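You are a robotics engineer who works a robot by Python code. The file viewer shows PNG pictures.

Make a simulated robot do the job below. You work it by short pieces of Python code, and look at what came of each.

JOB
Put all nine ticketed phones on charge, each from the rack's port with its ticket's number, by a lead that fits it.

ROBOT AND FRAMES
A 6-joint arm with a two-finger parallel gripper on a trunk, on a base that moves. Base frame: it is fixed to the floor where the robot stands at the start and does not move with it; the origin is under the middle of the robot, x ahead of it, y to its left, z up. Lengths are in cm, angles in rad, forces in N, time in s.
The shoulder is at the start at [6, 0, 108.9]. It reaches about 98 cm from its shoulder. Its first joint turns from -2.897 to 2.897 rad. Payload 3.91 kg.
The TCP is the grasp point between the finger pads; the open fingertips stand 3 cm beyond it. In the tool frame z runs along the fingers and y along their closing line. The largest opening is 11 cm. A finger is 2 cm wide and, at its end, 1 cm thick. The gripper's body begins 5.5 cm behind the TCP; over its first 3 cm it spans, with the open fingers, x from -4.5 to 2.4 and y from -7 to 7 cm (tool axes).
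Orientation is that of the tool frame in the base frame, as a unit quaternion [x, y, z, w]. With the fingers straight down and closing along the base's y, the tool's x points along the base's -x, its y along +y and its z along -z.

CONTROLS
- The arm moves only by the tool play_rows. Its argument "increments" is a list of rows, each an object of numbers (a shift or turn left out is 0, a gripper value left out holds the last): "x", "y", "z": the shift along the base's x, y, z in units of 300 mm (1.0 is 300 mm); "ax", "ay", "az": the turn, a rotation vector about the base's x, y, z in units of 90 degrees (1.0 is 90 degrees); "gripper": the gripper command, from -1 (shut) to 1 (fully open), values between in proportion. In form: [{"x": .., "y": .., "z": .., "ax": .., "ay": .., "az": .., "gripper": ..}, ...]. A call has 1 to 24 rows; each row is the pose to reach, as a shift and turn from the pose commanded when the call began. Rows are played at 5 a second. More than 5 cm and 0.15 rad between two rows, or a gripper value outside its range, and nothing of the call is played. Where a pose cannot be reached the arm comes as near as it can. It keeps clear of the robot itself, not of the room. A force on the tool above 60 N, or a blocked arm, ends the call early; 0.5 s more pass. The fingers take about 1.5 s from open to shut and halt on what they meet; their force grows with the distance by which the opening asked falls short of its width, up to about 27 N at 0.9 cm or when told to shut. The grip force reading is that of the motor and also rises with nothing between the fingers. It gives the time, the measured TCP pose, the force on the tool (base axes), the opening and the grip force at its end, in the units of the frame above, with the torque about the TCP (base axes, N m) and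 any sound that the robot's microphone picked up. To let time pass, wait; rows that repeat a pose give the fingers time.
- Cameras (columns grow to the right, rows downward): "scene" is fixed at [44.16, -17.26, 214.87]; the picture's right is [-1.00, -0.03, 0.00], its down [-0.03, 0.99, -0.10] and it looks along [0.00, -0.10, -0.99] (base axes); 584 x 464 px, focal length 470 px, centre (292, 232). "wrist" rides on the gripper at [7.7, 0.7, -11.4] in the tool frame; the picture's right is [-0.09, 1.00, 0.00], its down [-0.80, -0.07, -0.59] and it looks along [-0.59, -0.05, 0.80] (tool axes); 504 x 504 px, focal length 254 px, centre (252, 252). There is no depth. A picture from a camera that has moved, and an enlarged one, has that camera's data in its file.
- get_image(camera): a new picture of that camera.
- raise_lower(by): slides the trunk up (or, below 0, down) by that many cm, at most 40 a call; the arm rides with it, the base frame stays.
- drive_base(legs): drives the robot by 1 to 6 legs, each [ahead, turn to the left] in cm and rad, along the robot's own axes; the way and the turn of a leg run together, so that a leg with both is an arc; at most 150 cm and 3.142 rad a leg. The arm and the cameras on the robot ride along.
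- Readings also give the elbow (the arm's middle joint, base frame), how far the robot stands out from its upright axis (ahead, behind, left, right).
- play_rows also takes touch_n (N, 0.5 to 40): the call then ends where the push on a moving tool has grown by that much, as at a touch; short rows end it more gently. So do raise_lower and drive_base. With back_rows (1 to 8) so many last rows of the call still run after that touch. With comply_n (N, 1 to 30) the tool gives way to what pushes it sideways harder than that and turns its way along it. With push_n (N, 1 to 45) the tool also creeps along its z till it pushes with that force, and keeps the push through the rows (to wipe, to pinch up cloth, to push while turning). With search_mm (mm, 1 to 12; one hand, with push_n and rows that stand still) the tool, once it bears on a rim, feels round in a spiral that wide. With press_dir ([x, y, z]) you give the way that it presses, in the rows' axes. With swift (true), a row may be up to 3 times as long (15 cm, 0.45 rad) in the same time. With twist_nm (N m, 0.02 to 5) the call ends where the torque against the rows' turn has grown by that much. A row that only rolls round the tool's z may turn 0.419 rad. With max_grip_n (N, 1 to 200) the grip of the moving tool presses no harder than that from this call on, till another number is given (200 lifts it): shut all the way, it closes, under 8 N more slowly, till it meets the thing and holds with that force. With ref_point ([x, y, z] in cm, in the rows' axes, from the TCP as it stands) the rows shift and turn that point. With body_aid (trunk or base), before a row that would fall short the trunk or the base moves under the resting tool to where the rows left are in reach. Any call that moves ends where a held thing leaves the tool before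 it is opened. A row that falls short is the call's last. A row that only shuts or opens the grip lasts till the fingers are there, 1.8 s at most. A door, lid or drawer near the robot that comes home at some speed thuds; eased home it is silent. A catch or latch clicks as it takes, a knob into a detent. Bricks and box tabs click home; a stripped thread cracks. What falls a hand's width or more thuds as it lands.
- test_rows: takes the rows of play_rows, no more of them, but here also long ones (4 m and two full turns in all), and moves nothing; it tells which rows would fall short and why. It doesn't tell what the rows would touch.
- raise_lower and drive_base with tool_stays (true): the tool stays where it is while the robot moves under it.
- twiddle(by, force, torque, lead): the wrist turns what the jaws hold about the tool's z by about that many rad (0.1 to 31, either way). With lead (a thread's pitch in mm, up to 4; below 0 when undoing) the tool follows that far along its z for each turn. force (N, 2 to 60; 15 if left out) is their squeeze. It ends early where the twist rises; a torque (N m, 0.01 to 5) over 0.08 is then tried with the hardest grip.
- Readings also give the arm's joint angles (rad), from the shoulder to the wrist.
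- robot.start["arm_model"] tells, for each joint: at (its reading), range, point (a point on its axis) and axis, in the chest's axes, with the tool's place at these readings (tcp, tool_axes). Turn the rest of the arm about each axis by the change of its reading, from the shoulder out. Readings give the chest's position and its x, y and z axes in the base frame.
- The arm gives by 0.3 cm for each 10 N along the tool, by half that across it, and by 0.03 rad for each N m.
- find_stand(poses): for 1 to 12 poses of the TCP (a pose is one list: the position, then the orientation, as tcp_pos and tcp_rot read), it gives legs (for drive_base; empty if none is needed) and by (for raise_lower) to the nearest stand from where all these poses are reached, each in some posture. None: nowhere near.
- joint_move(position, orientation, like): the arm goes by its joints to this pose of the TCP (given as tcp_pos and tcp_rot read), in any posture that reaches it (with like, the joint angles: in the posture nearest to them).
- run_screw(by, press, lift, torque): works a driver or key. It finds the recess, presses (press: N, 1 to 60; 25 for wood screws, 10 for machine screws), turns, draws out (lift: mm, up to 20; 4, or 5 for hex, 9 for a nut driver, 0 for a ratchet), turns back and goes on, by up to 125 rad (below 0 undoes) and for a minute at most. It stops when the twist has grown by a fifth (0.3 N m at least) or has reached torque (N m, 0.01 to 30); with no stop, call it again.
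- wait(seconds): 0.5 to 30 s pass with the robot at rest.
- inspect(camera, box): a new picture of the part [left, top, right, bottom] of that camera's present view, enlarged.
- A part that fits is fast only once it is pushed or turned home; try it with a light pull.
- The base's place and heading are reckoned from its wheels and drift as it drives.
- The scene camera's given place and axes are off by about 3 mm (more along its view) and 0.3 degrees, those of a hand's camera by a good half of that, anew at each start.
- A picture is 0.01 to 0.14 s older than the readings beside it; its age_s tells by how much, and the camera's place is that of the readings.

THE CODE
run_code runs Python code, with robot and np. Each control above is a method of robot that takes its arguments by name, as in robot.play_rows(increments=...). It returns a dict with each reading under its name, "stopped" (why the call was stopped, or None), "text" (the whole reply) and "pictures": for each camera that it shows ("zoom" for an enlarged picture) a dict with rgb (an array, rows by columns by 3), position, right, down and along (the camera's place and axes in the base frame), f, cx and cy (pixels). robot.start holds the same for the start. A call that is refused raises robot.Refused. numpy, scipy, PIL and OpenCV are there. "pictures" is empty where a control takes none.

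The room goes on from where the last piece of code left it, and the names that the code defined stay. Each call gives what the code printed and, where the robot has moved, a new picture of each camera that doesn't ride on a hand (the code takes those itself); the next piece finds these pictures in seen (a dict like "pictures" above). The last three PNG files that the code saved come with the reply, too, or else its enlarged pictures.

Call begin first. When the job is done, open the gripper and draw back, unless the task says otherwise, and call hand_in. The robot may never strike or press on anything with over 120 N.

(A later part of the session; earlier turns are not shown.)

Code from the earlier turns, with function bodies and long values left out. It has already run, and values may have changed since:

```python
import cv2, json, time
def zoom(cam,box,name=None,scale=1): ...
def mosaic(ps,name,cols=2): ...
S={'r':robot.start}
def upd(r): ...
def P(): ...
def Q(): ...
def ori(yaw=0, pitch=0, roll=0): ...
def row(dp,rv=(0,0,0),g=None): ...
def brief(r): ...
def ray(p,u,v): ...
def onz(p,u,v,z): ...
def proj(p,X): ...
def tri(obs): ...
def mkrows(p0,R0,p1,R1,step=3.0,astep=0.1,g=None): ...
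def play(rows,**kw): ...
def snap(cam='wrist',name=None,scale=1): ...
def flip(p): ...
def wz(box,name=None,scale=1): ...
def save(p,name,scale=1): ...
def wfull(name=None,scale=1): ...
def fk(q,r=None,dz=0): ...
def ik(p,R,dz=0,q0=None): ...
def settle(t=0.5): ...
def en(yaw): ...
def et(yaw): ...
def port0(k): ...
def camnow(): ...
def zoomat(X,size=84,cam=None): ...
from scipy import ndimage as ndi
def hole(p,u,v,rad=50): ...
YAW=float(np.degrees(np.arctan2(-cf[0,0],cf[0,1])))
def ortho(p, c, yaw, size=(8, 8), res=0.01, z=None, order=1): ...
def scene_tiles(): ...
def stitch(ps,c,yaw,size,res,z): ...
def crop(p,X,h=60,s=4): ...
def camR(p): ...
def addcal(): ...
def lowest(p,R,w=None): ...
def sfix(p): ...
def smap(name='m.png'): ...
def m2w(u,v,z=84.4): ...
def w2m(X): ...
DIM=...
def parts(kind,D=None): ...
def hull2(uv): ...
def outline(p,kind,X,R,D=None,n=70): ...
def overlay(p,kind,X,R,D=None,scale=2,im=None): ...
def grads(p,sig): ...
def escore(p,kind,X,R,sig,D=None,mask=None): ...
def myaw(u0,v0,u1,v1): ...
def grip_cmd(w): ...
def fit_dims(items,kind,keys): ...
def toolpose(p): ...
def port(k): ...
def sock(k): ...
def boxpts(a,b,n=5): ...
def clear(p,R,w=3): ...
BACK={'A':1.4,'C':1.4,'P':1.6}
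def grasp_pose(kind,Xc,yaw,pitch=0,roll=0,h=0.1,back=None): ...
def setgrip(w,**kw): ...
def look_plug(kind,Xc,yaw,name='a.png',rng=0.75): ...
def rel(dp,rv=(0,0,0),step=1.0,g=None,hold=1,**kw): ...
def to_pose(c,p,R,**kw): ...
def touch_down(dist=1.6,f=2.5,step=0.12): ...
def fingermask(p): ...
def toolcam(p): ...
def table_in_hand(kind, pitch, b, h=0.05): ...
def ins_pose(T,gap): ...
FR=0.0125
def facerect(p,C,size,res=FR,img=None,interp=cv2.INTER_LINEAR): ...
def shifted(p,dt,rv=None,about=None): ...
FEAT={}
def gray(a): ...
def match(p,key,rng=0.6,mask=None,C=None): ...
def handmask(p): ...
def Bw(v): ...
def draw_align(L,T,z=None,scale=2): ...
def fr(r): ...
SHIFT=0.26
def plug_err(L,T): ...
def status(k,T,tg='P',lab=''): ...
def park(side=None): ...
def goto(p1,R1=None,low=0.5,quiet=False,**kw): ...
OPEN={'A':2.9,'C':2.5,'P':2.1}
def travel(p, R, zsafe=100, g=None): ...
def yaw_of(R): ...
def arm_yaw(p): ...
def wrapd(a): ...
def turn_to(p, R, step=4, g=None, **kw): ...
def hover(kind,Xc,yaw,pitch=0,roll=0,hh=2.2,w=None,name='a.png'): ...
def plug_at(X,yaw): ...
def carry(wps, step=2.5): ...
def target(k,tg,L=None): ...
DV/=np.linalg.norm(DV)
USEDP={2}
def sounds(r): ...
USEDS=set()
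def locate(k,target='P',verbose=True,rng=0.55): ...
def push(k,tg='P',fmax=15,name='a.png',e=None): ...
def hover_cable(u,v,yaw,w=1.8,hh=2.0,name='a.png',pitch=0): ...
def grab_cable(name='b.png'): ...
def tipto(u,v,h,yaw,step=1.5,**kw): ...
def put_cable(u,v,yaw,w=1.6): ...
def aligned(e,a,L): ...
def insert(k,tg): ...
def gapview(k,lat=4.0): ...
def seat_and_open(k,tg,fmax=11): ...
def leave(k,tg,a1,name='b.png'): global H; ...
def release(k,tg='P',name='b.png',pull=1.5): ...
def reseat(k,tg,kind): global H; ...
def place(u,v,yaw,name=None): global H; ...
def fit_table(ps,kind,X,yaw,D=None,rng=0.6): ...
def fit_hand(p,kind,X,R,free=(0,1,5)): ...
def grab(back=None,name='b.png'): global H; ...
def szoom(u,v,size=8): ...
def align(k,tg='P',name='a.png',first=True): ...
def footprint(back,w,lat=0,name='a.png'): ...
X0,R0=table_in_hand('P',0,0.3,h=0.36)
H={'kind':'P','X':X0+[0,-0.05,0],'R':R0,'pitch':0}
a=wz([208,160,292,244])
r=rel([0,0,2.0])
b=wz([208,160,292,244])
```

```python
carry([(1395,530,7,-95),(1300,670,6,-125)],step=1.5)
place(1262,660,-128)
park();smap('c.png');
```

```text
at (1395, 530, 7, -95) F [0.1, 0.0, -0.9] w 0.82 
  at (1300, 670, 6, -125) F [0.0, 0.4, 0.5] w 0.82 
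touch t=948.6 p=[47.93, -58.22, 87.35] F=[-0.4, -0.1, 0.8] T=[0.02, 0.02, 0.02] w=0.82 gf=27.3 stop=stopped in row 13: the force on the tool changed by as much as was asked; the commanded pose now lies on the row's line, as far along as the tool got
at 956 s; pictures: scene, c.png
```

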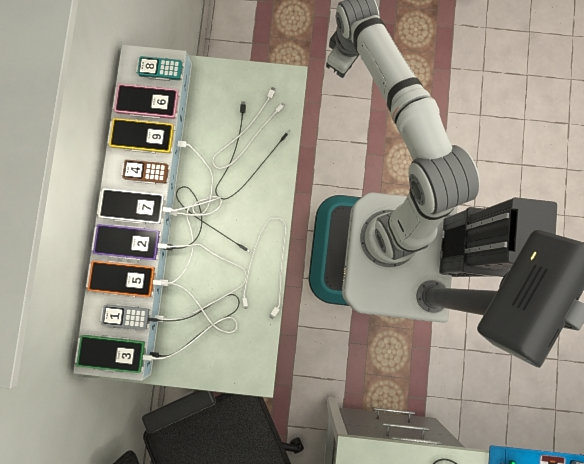

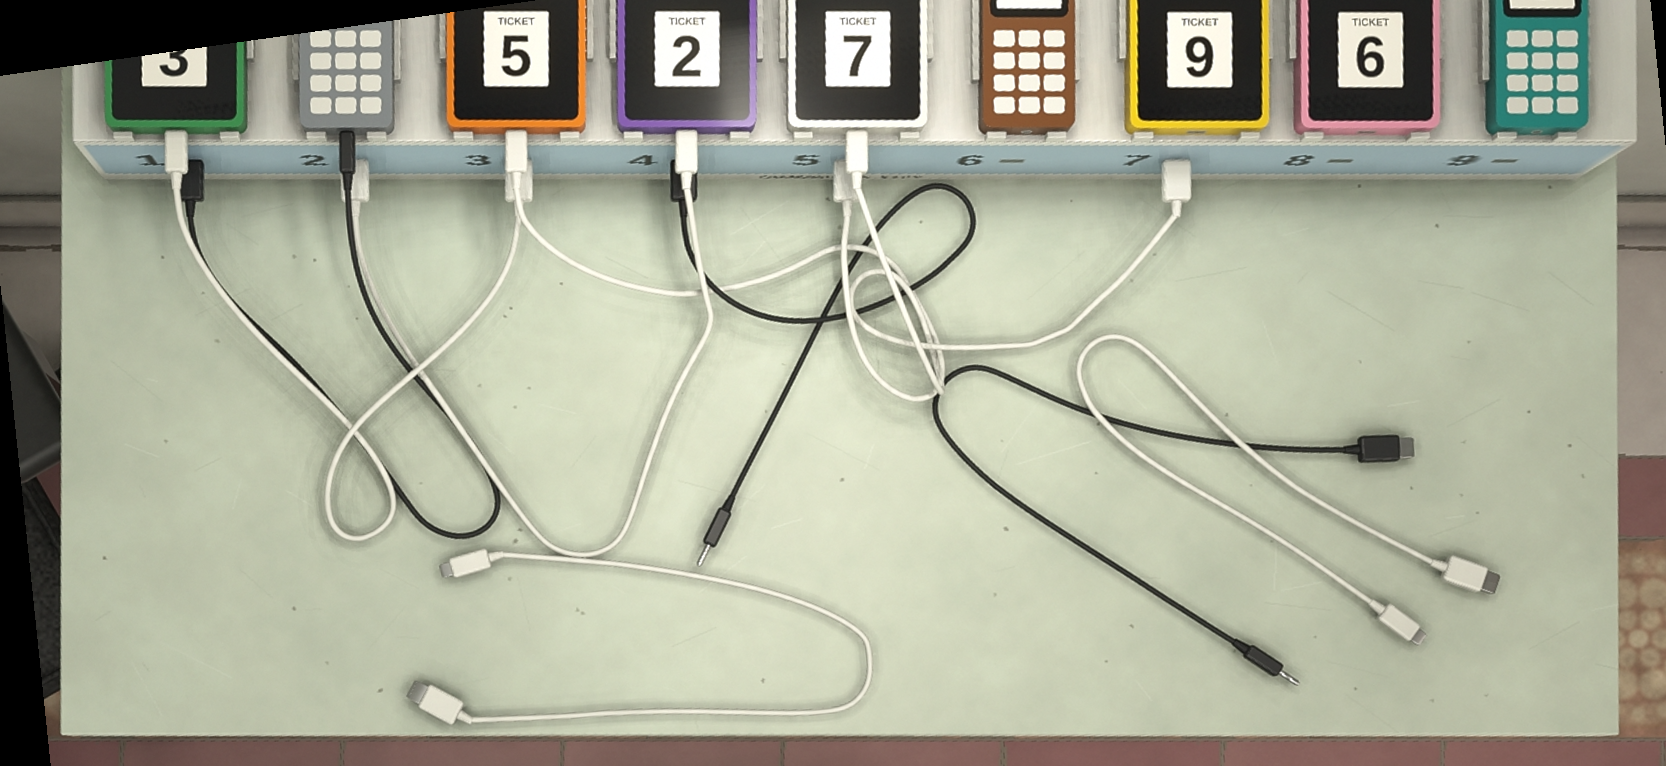

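```python
hover('A',m2w(1380,448),myaw(1358,449,1414,447))
if grab(back=1.35):
    carry([(1385,400,3,-80),(1327,290,5.5,YAW)],step=1.5)
    smap('c.png')
```

```text
clear (8.14, 13.78) j7 -52
fit [ 60.65 -65.37  84.36] -92.5 score 3.33 shift [-0.03  0.07]
touch t=963.9 p=[60.41, -65.02, 87.0] F=[0.8, 0.3, 0.4] T=[-0.04, -0.01, -0.02] w=2.89 gf=0.0 stop=stopped in row 10: the force on the tool changed by as much as was asked; the commanded pose now lies on the row's line, as far along as the tool got
grip t=965.7 p=[60.61, -65.13, 87.14] F=[0.3, -0.2, -0.9] T=[-0.01, 0.0, 0.02] w=1.50 gf=26.8 stop=None
in hand [-1.555 -0.029  2.69 ] [0.125 0.016] 3.15
  at (1385, 400, 3, -80) F [-0.1, 1.2, -0.1] w 1.5 
  at (1327, 290, 5.5, -4.2435997738601605) F [1.0, -0.4, -0.7] w 1.5
at 970 s; pictures: scene, a.png, b.png, c.png
```

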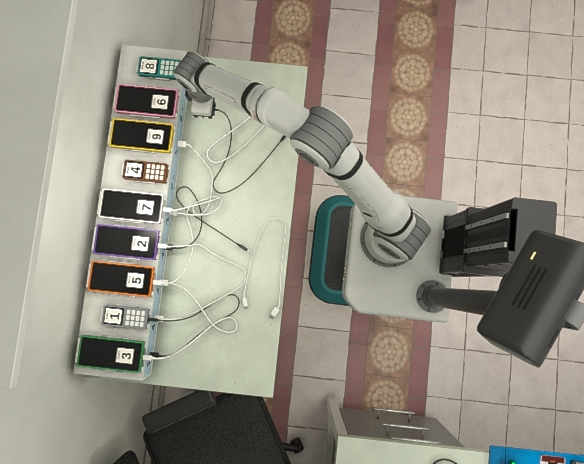

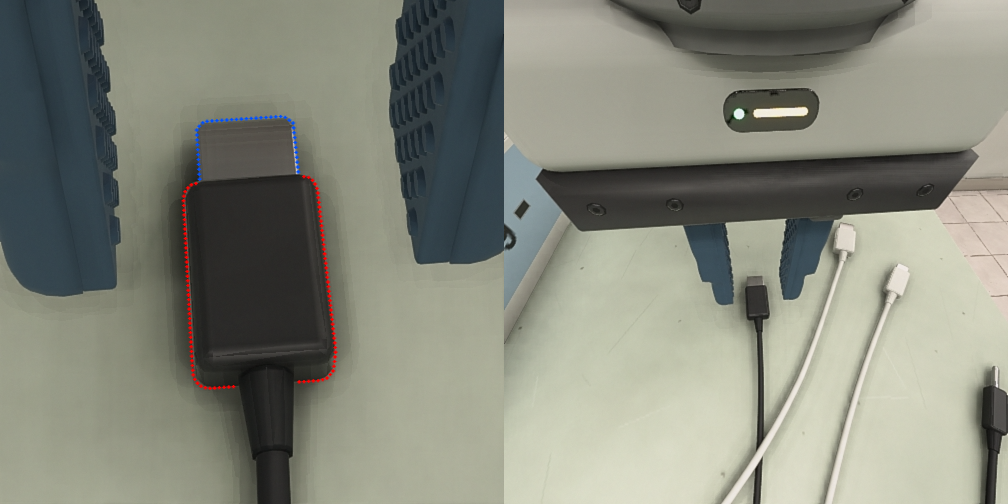

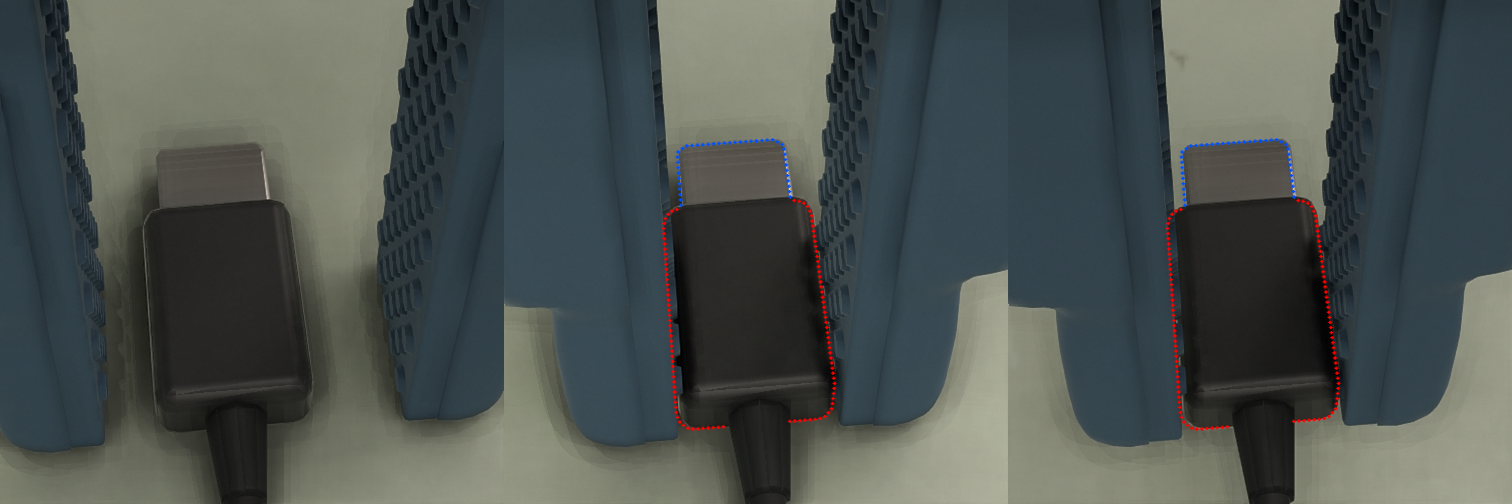

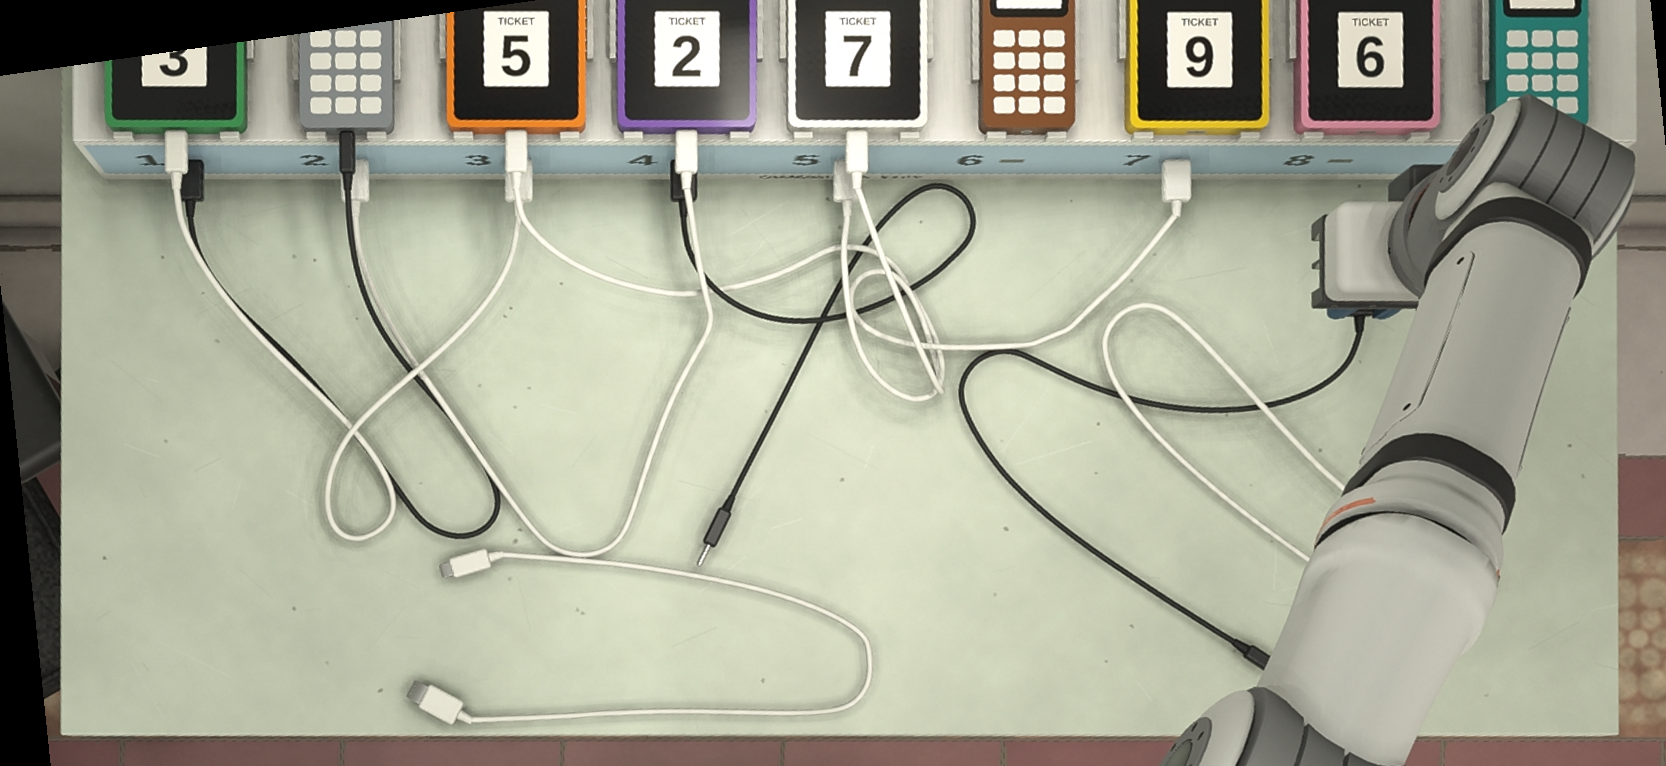

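```python
H['X'][1]=-0.045
insert(8,'P')
```

```text
feats [('D7', 0.95), ('P8', 0.98), ('D9', 0.99), ('P9', 1.0)] res [-0.   0.1 -0.4 -0.2  0.4  0.3 -0.2 -0.2] corr [-0.11  0.08  0.15] [-0.01  0.    0.05]
   [-1.469  0.031  0.083] [ 0.13  0.08 -0.15] F [-0.2  0.  -0.2] 4
   [-0.438  0.034  0.032] [ 0.12 -0.02 -0.16] F [0.2 0.2 0.1] 4
 push [ 0.218 -0.014  0.004] [-0.24 -0.07 -0.17] F [-3.7 -0.1 -1.8] 3
 push [ 0.335 -0.005 -0.001] [-0.21  0.14 -0.17] F [-6.5 -0.5  0.5] 3
 push [ 0.453 -0.001 -0.   ] [-0.15  0.4  -0.14] F [-10.5   1.1   0.2] 3
   >> heard: snap
 push [0.875 0.029 0.004] [-0.3   0.31 -0.26] F [-8.7 -0.8 -0.2] 3
 push [ 0.906  0.022 -0.007] [-0.11  0.68 -0.08] F [-16.6   1.2   2.4] 3
home 0.91
holds [0.903 0.027 0.01 ] F [2.3 0.3 1.2]
  seated [0.904 0.023 0.001] [-12.8   1.8   1.2]
  open at [-2.6  0.1  0.2]
at 1004 s; pictures: scene, a.png, b.png, c.png
```

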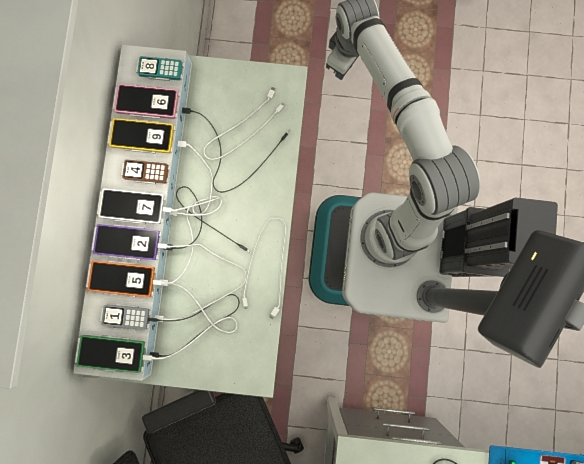

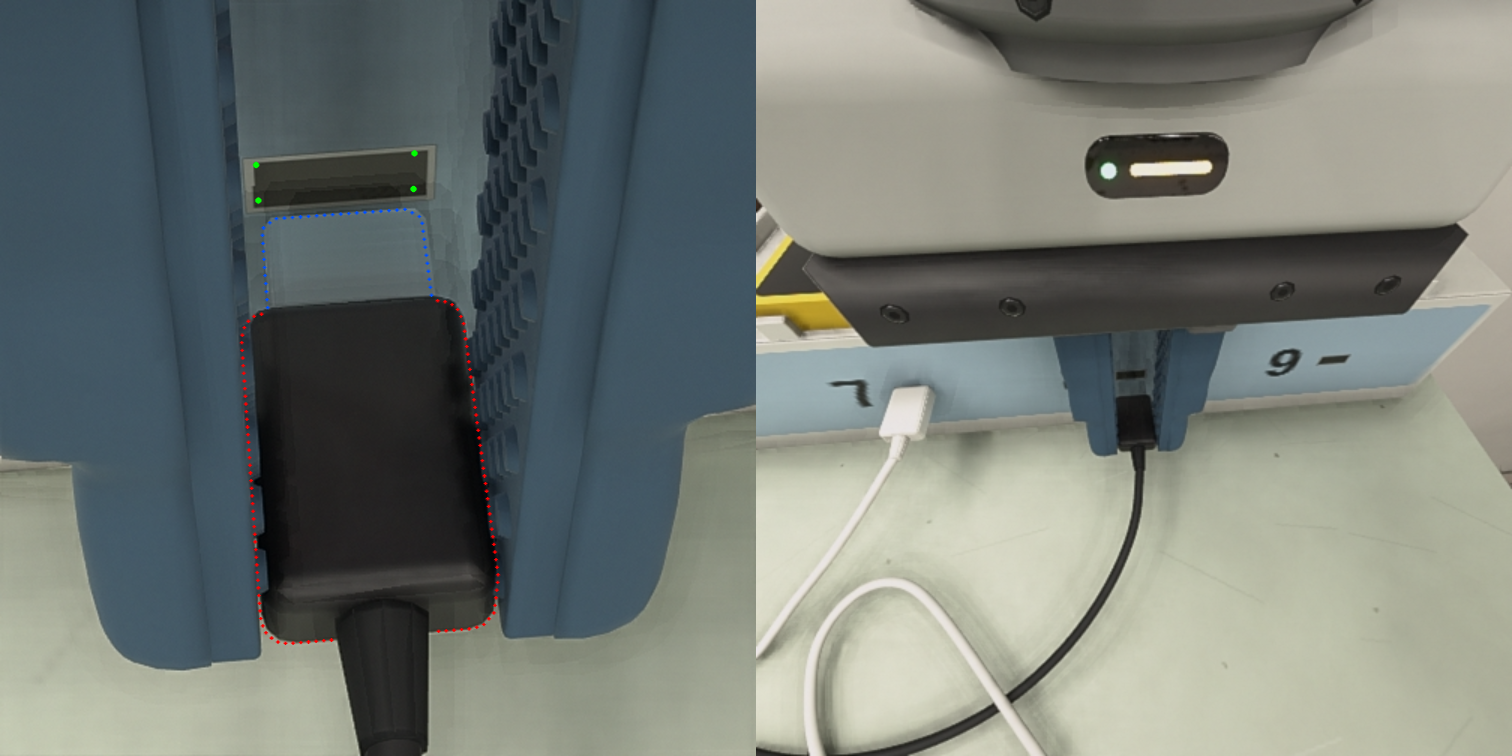

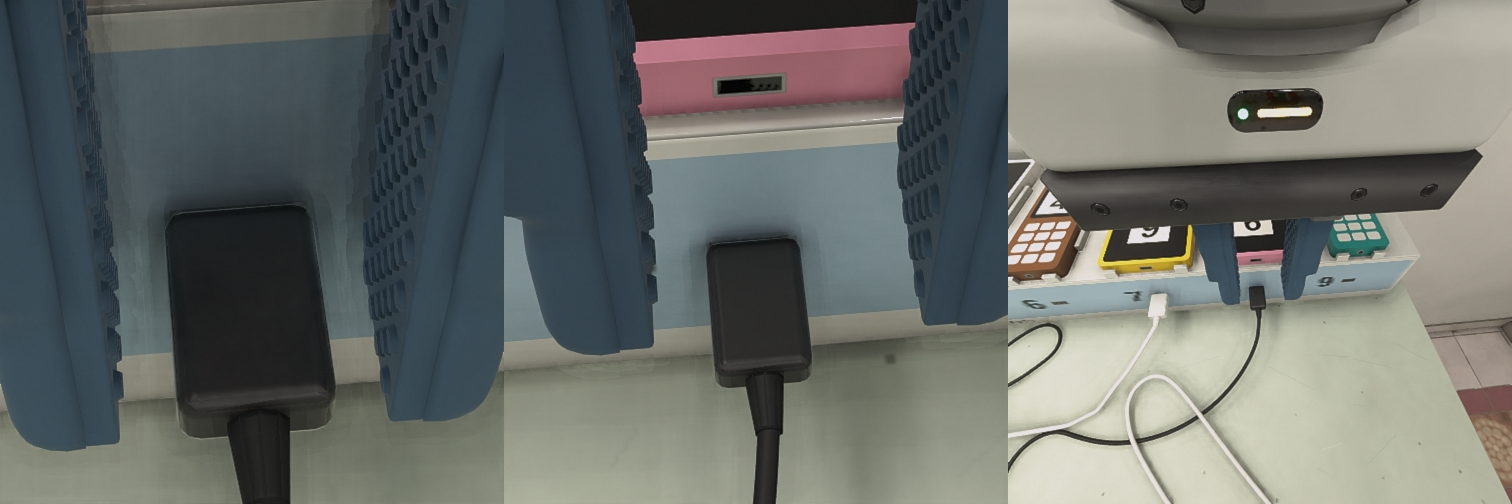

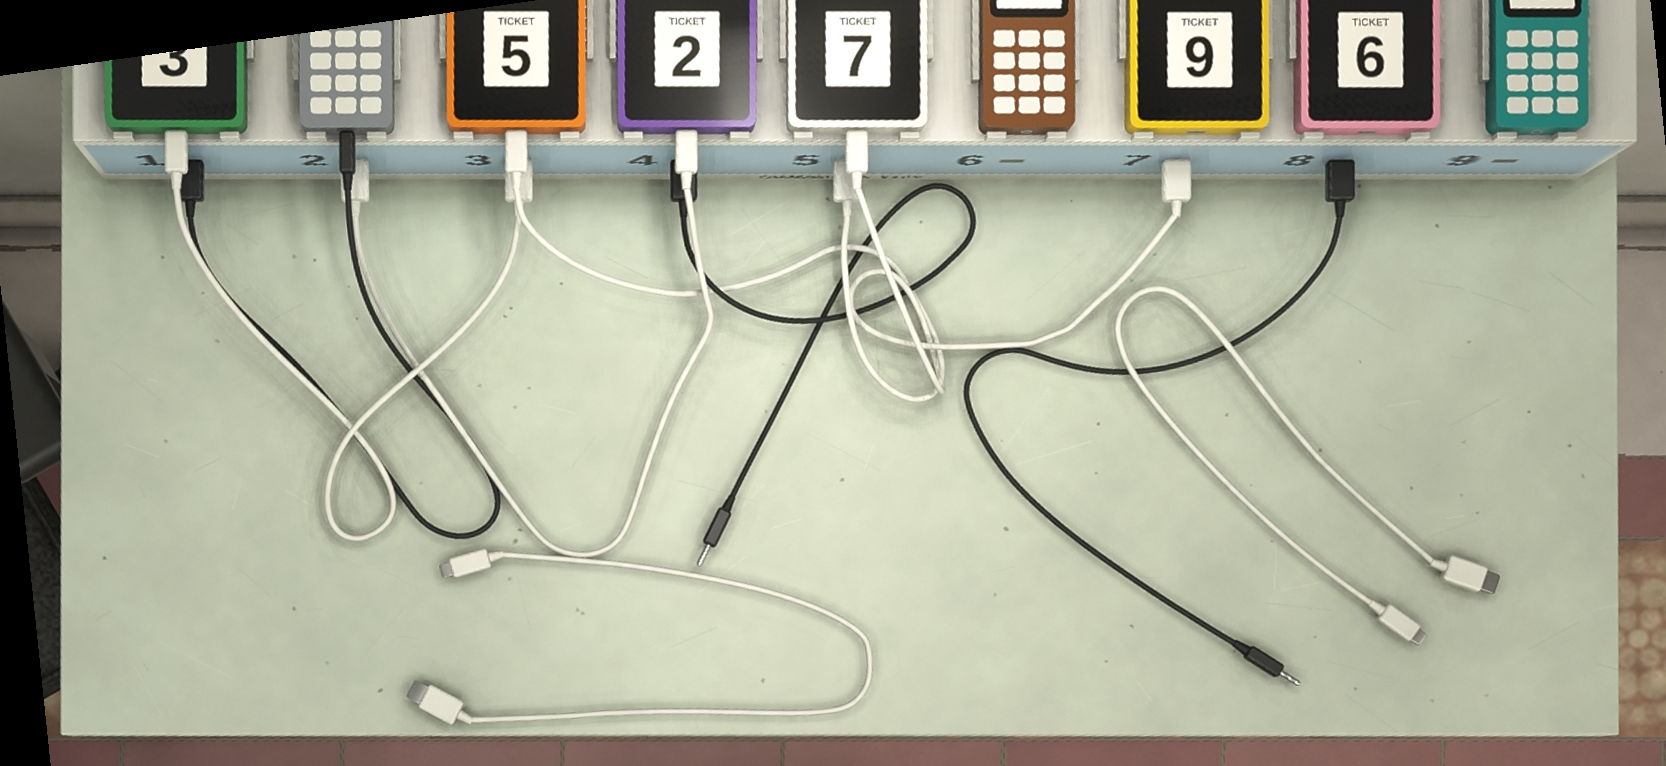

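```python
smap('c.png')
import inspect as _i
print(USEDP,USEDS)
```

```text
{1, 2, 3, 4, 5, 7, 8} {1, 2, 3, 4, 5}
at 1004 s; pictures: c.png
```

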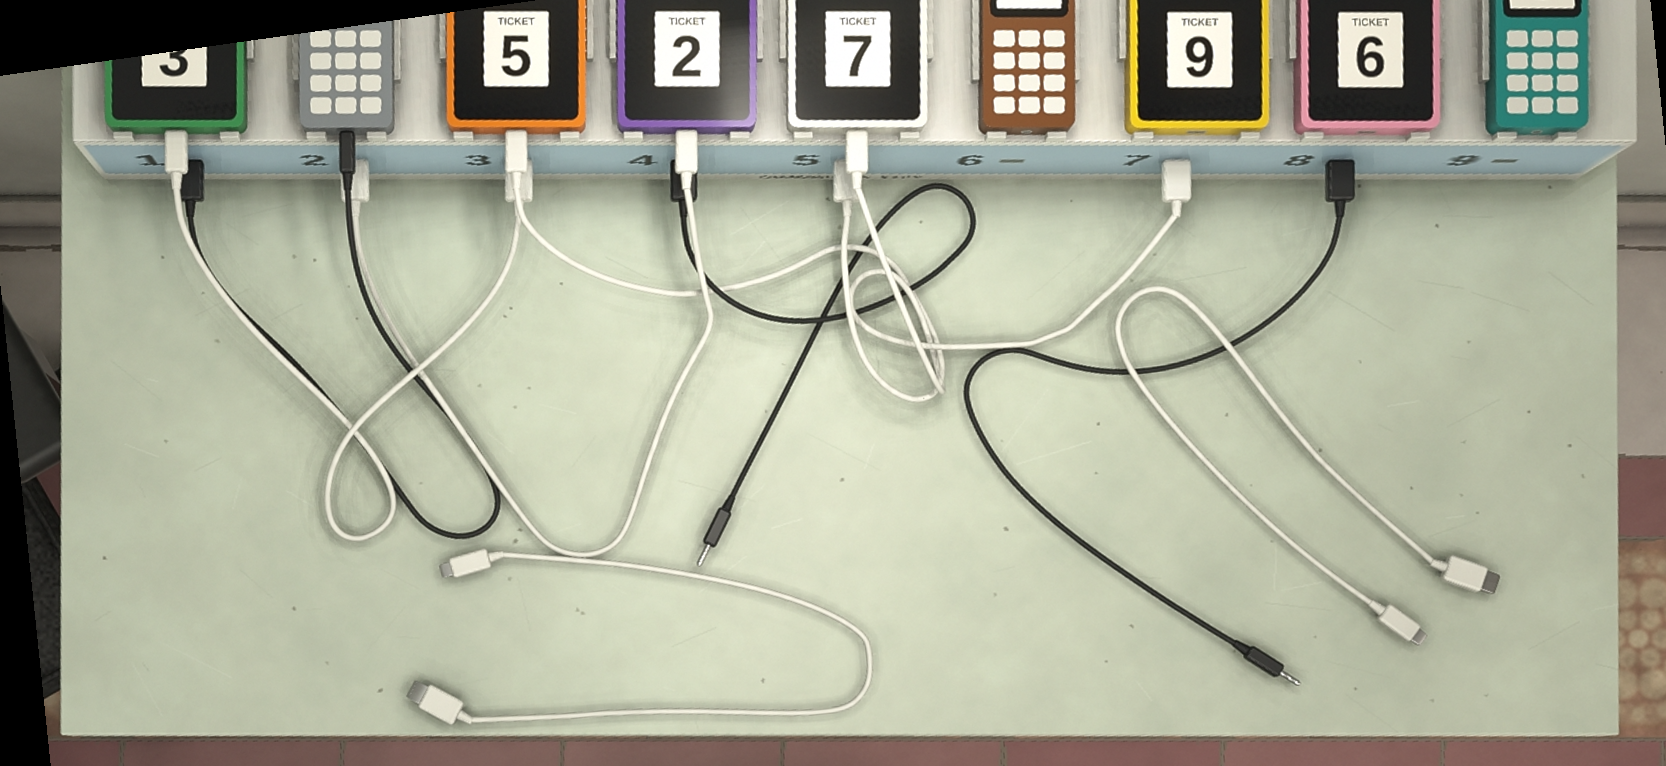

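```python
print(myaw(1446,566,1498,584),myaw(1383,609,1423,638),myaw(1248,650,1299,684),myaw(456,713,410,688),myaw(490,558,441,571),myaw(726,509,700,565))
print(DIM,OPEN,BACK)
```

```text
-113.33709177434562 -130.1857116452426 -127.93366729984 57.23328161982796 100.61501467406431 150.85163141804458
{'A': {'L': 2.4, 'hw': 0.81, 'hh': 0.36, 'Ls': 0.93, 'sw': 0.6, 'sh': 0.225, 'ch': 0.16, 'cs': 0.1}, 'C': {'L': 2.4, 'hw': 0.63, 'hh': 0.31, 'Ls': 0.67, 'sw': 0.415, 'sh': 0.125, 'ch': 0.14, 'cs': 0.07}, 'P': {'L': 2.4, 'hw': 0.44, 'hh': 0.4, 'Ls': 1.4, 'sw': 0.175, 'sh': 0.175, 'ch': 0.16, 'cs': 0.09}} {'A': 2.9, 'C': 2.5, 'P': 2.1} {'A': 1.4, 'C': 1.4, 'P': 1.6}
at 1004 s; pictures: none, as the robot has not moved
```

```python
hover('A',m2w(1466,574),myaw(1446,566,1498,584))
```

```text
clear (14.41, 21.11) j7 -64
fit [ 52.9  -69.92  84.36] -113.4 score 4.12 shift [0.14 0.11]
at 1009 s; pictures: scene, a.png
```

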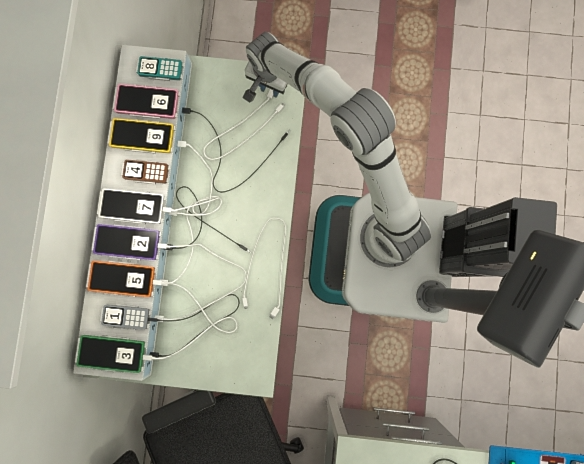

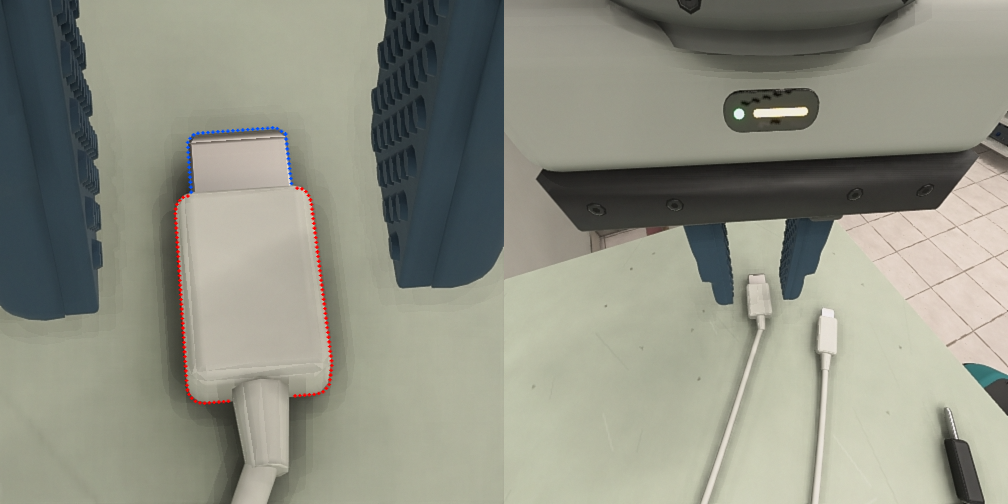

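```python
if grab(back=1.35):
    if carry([(1487,560,5,-100),(1487,420,6.5,-45),(1487,290,6.5,YAW)]):
        insert(9,'P')
```

```text
touch t=1012.1 p=[53.0, -69.78, 86.88] F=[0.3, 0.3, 0.8] T=[-0.02, -0.01, -0.04] w=2.88 gf=0.4 stop=stopped in row 10: the force on the tool changed by as much as was asked; the commanded pose now lies on the row's line, as far along as the tool got
grip t=1013.8 p=[52.98, -69.79, 86.99] F=[1.0, 0.3, -0.4] T=[0.05, 0.03, 0.04] w=1.49 gf=26.9 stop=None
in hand [-1.403 -0.05   2.69 ] [-0.027 -0.005] 3.79
  at (1487, 560, 5, -100) F [-0.4, 0.3, 0.4] w 1.49 
  at (1487, 420, 6.5, -45) F [-0.1, 0.5, 0.4] w 1.49 
  at (1487, 290, 6.5, -4.2435997738601605) F [0.2, 0.1, -1.0] w 1.49 
 feats [('P9', 0.98)] res [-0.1  0.1] corr [-0.06  0.09 -0.06] [0.04 0.05 0.03]
   [-1.466  0.136  0.041] [-0.07 -0.13 -0.19] F [-0.2 -0.2 -0.1] 1
too few features
not aligned
at 1021 s; pictures: scene, b.png, a.png
```

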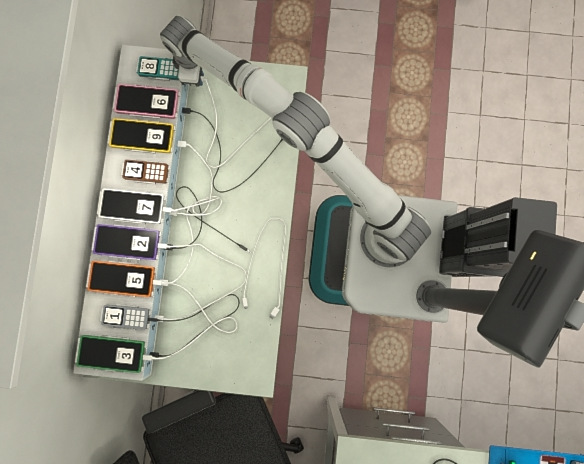

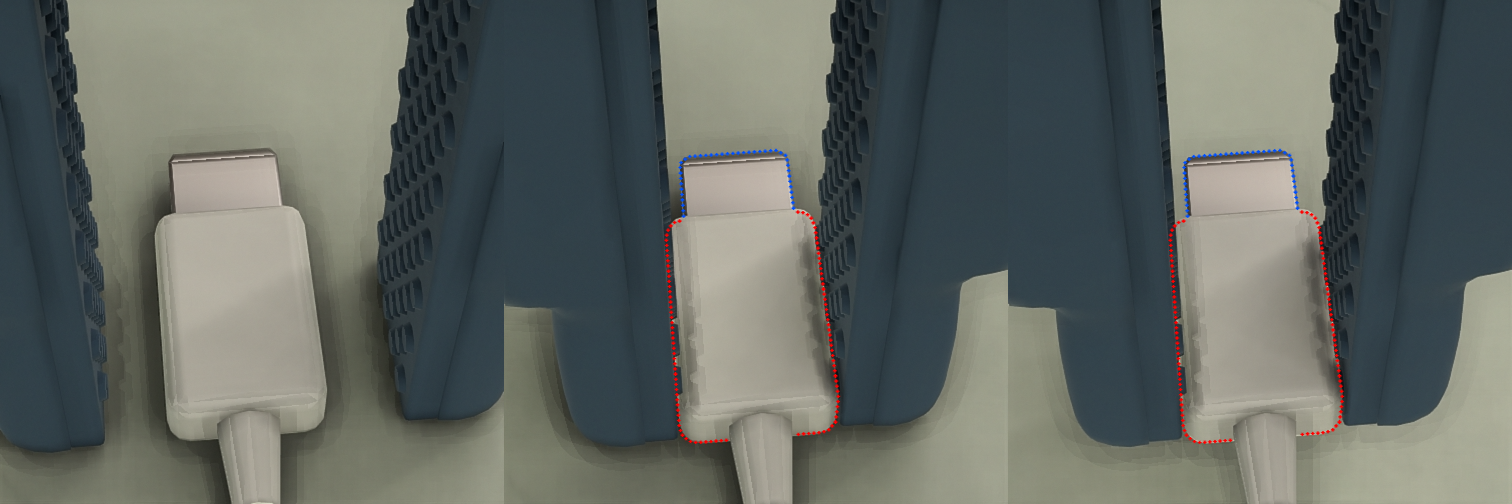

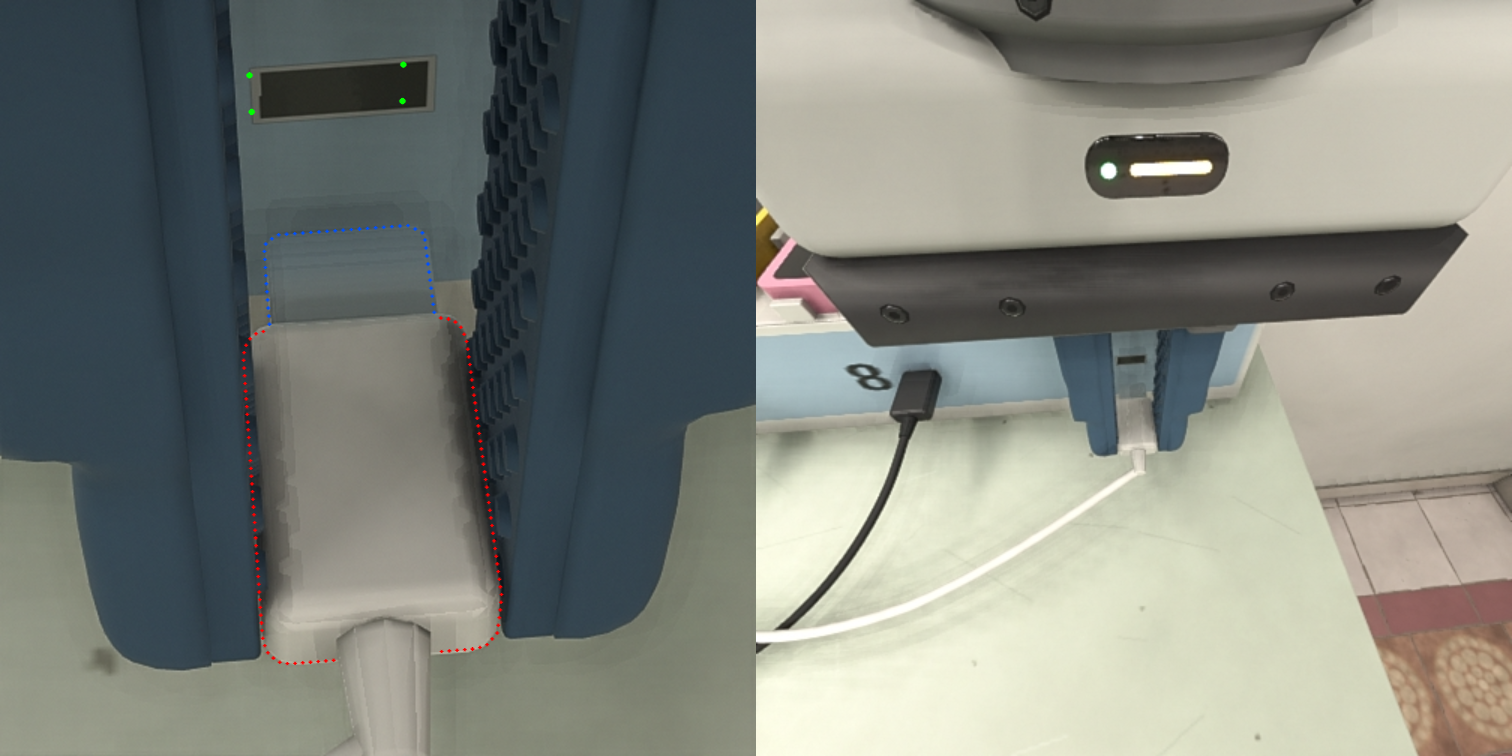

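```python
print(FEAT.keys(),FR)
c=camnow();x0=toolpose(c)[1].apply(DV*SHIFT)
z=zoomat(port(8)+et(YAW)*1.1,84,c);mk=handmask(z)
print(match(shifted(z,x0),('D',8),0.55,mk),FEAT[('D',8)][0])
print(proj(c,port(8)),proj(c,port(7)))
mosaic([z['rgb'],np.dstack([mk.astype(np.uint8)*255]*3)],'a.png')
```

```text
dict_keys([('D', 1), ('P', 1), ('S', 1), ('D', 2), ('P', 2), ('S', 2), ('D', 3), ('P', 3), ('S', 3), ('D', 4), ('P', 4), ('S', 4), ('D', 5), ('P', 5), ('S', 5), ('D', 6), ('P', 6), ('S', 6), ('D', 7), ('P', 7), ('S', 7), ('D', 8), ('P', 8), ('S', 8), ('D', 9), ('P', 9), ('S', 9)]) 0.0125
(array([ 77.35582096, -61.09615656,  88.40483814]), 0.8522176742553711, 0.9998697638511658) [ 77.3729775  -60.86493788  88.24      ]
[391.88398982 252.60452138] [537.36990029 242.32539592]
at 1021 s; pictures: a.png
```

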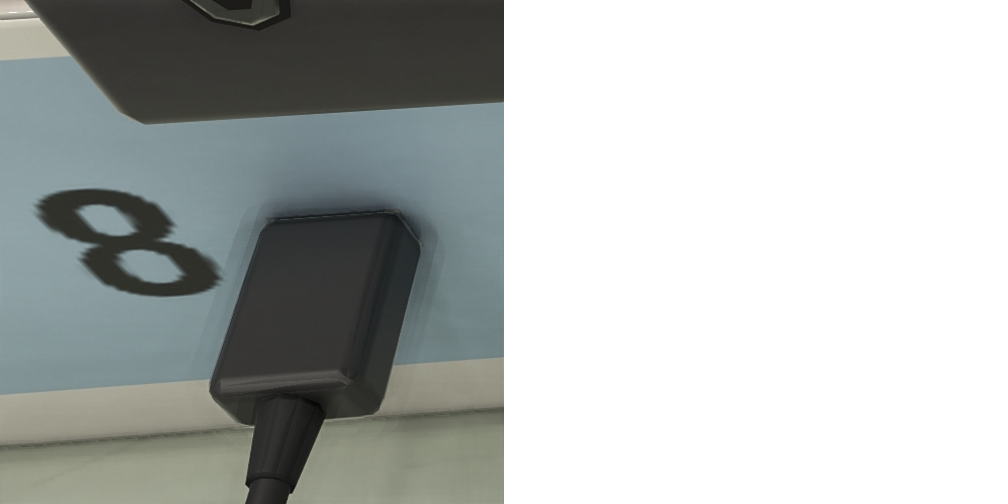

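```python
_hm0=handmask
def handmask(p):
    m=_hm0(p);mm=np.zeros(m.shape,np.uint8)
    for j in USEDP:
        if np.linalg.norm(port(j)[:2]-P()[:2])<4.5 : continue
        pts=np.array([port(j)+Bw([a,b,c_]) for a in(0,-2.4) for b in(-0.81,0.81) for c_ in(-0.36,0.36)])
        if min((pts-p['position'])@p['along'])<2: continue
        uv=proj(p,pts)
        if np.abs(uv).max()>5000: continue
        cv2.fillConvexPoly(mm,cv2.convexHull(np.round(uv).astype(np.int32)),1)
    return m&~ndi.binary_dilation(mm>0,iterations=14)
mk=handmask(z);print(match(shifted(z,x0),('D',8),0.55,mk))
L,e,a=align(9,'P',first=False)
```

```text
(array([ 77.35533036, -61.10276837,  88.40135028]), 0.990594744682312, 0.88671875)
 feats [('D8', 0.99), ('P9', 0.98)] res [-0.1  0.1  0.1 -0. ] corr [-0.13  0.1   0.01] [0.04 0.04 0.08]
   [-1.535  0.144  0.124] [-0.07 -0.12 -0.13] F [-0.  -0.2 -0.1] 2
   [-0.375 -0.014  0.013] [-0.1  -0.19 -0.1 ] F [ 0.3 -0.1  0. ] 2
at 1024 s; pictures: scene, a.png
```

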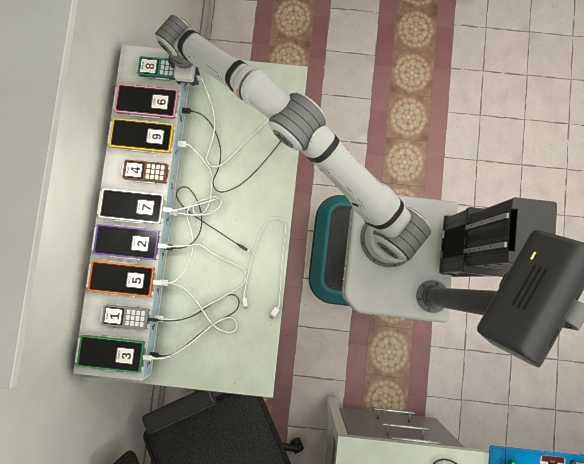

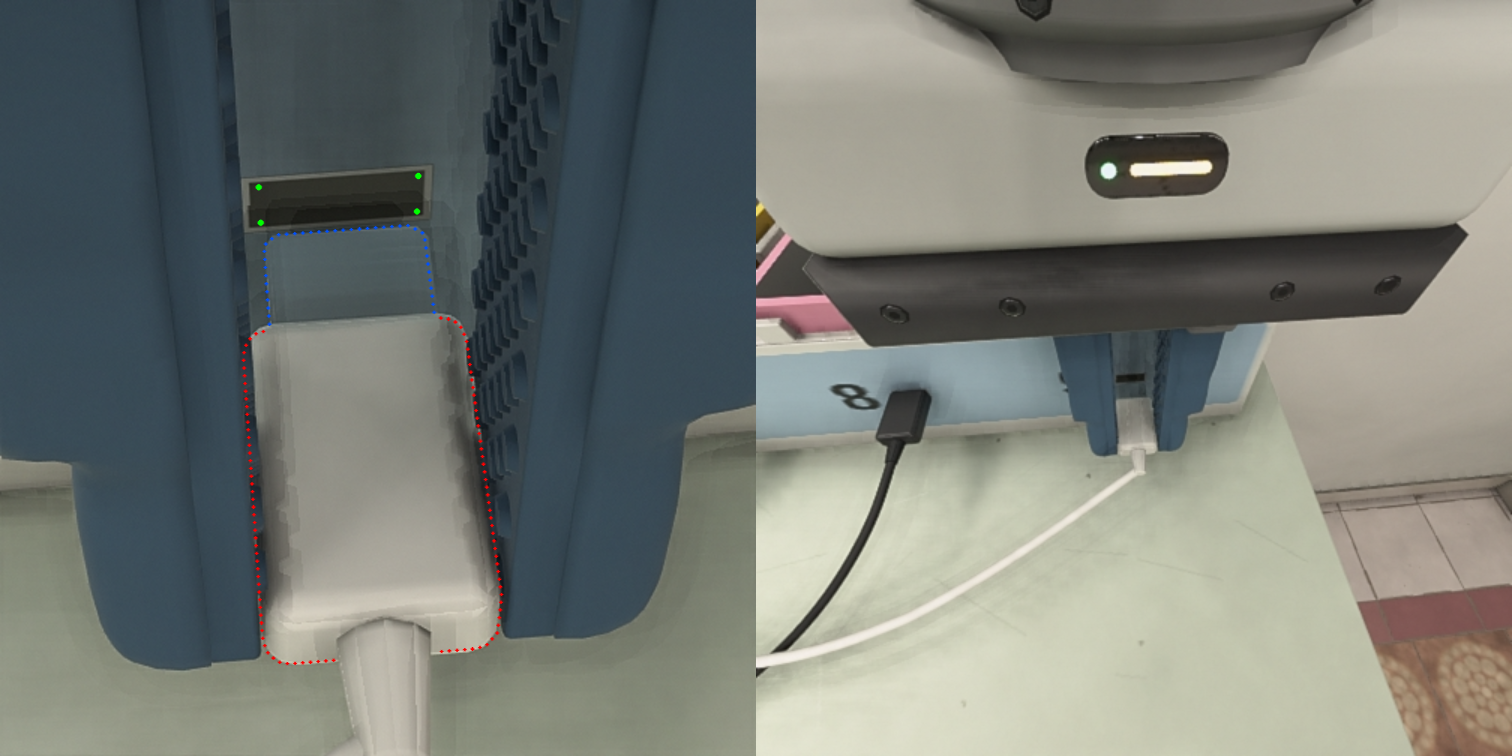

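```python
USEDP.add(9)
ok=push(9,'P',fmax=15,name='p.png',e=e);print(ok)
```

```text
push [ 0.277  0.09  -0.122] [-0.04  0.06 -0.2 ] F [-3.1 -0.6  1.2] 1
 push [ 0.356  0.014 -0.013] [ 0.08  0.18 -0.18] F [-7.3  1.9  0.5] 1
 push [ 0.547  0.109 -0.126] [-0.04  0.45 -0.22] F [-10.4  -0.2   0.4] 1
   >> heard: snap
 push [ 0.956  0.073 -0.09 ] [ 0.01  0.53 -0.2 ] F [-8.9 -1.1 -0.5] 1
 push [ 0.936  0.047 -0.063] [ 0.05  0.85 -0.24] F [-16.2  -0.1   1.4] 1
home 0.94
True
at 1033 s; pictures: scene, p.png
```

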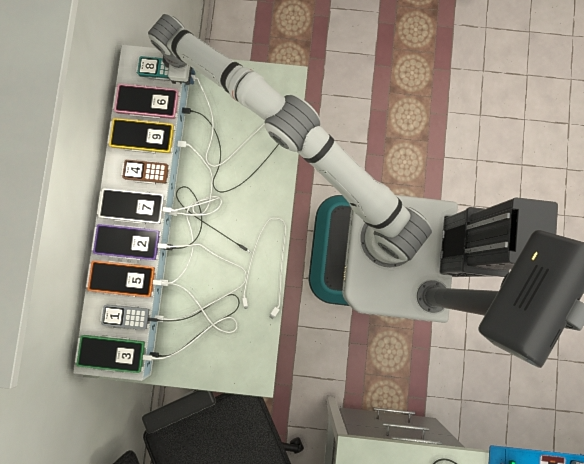

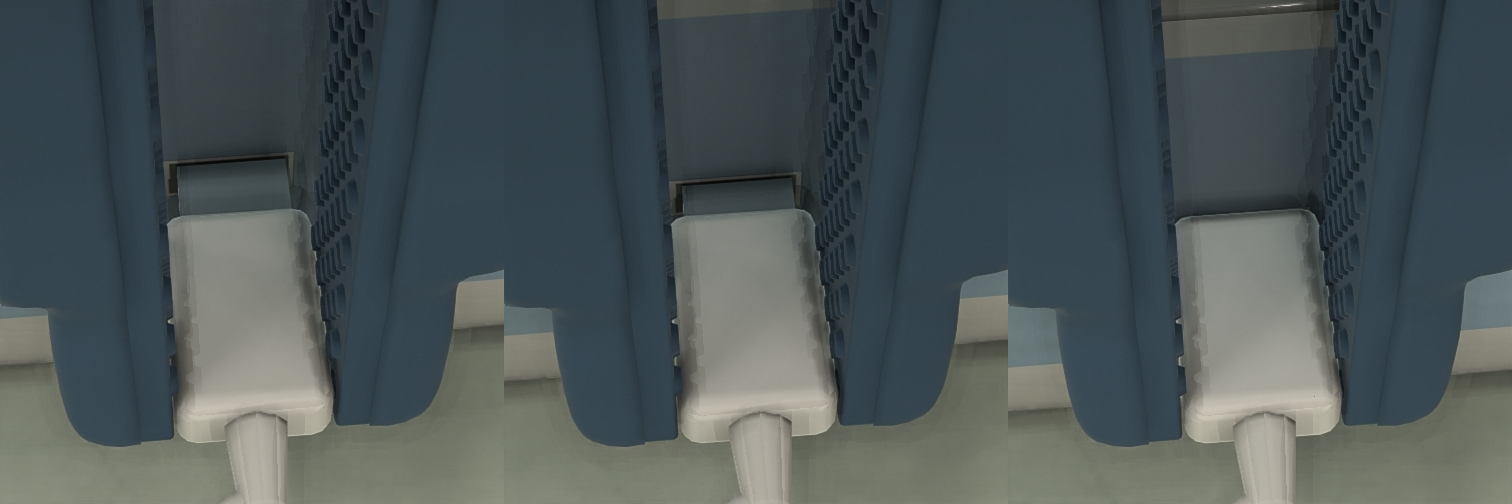

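```python
if release(9,'P'):
    park();smap('c.png')
```

```text
holds [ 0.989  0.092 -0.108] F [ 2.3  0.3 -1.2]
  seated [ 0.935  0.043 -0.049] [-12.4   0.8   1.2]
  open at [-3.  -1.8 -0.1]
at 1051 s; pictures: scene, b.png, c.png
```

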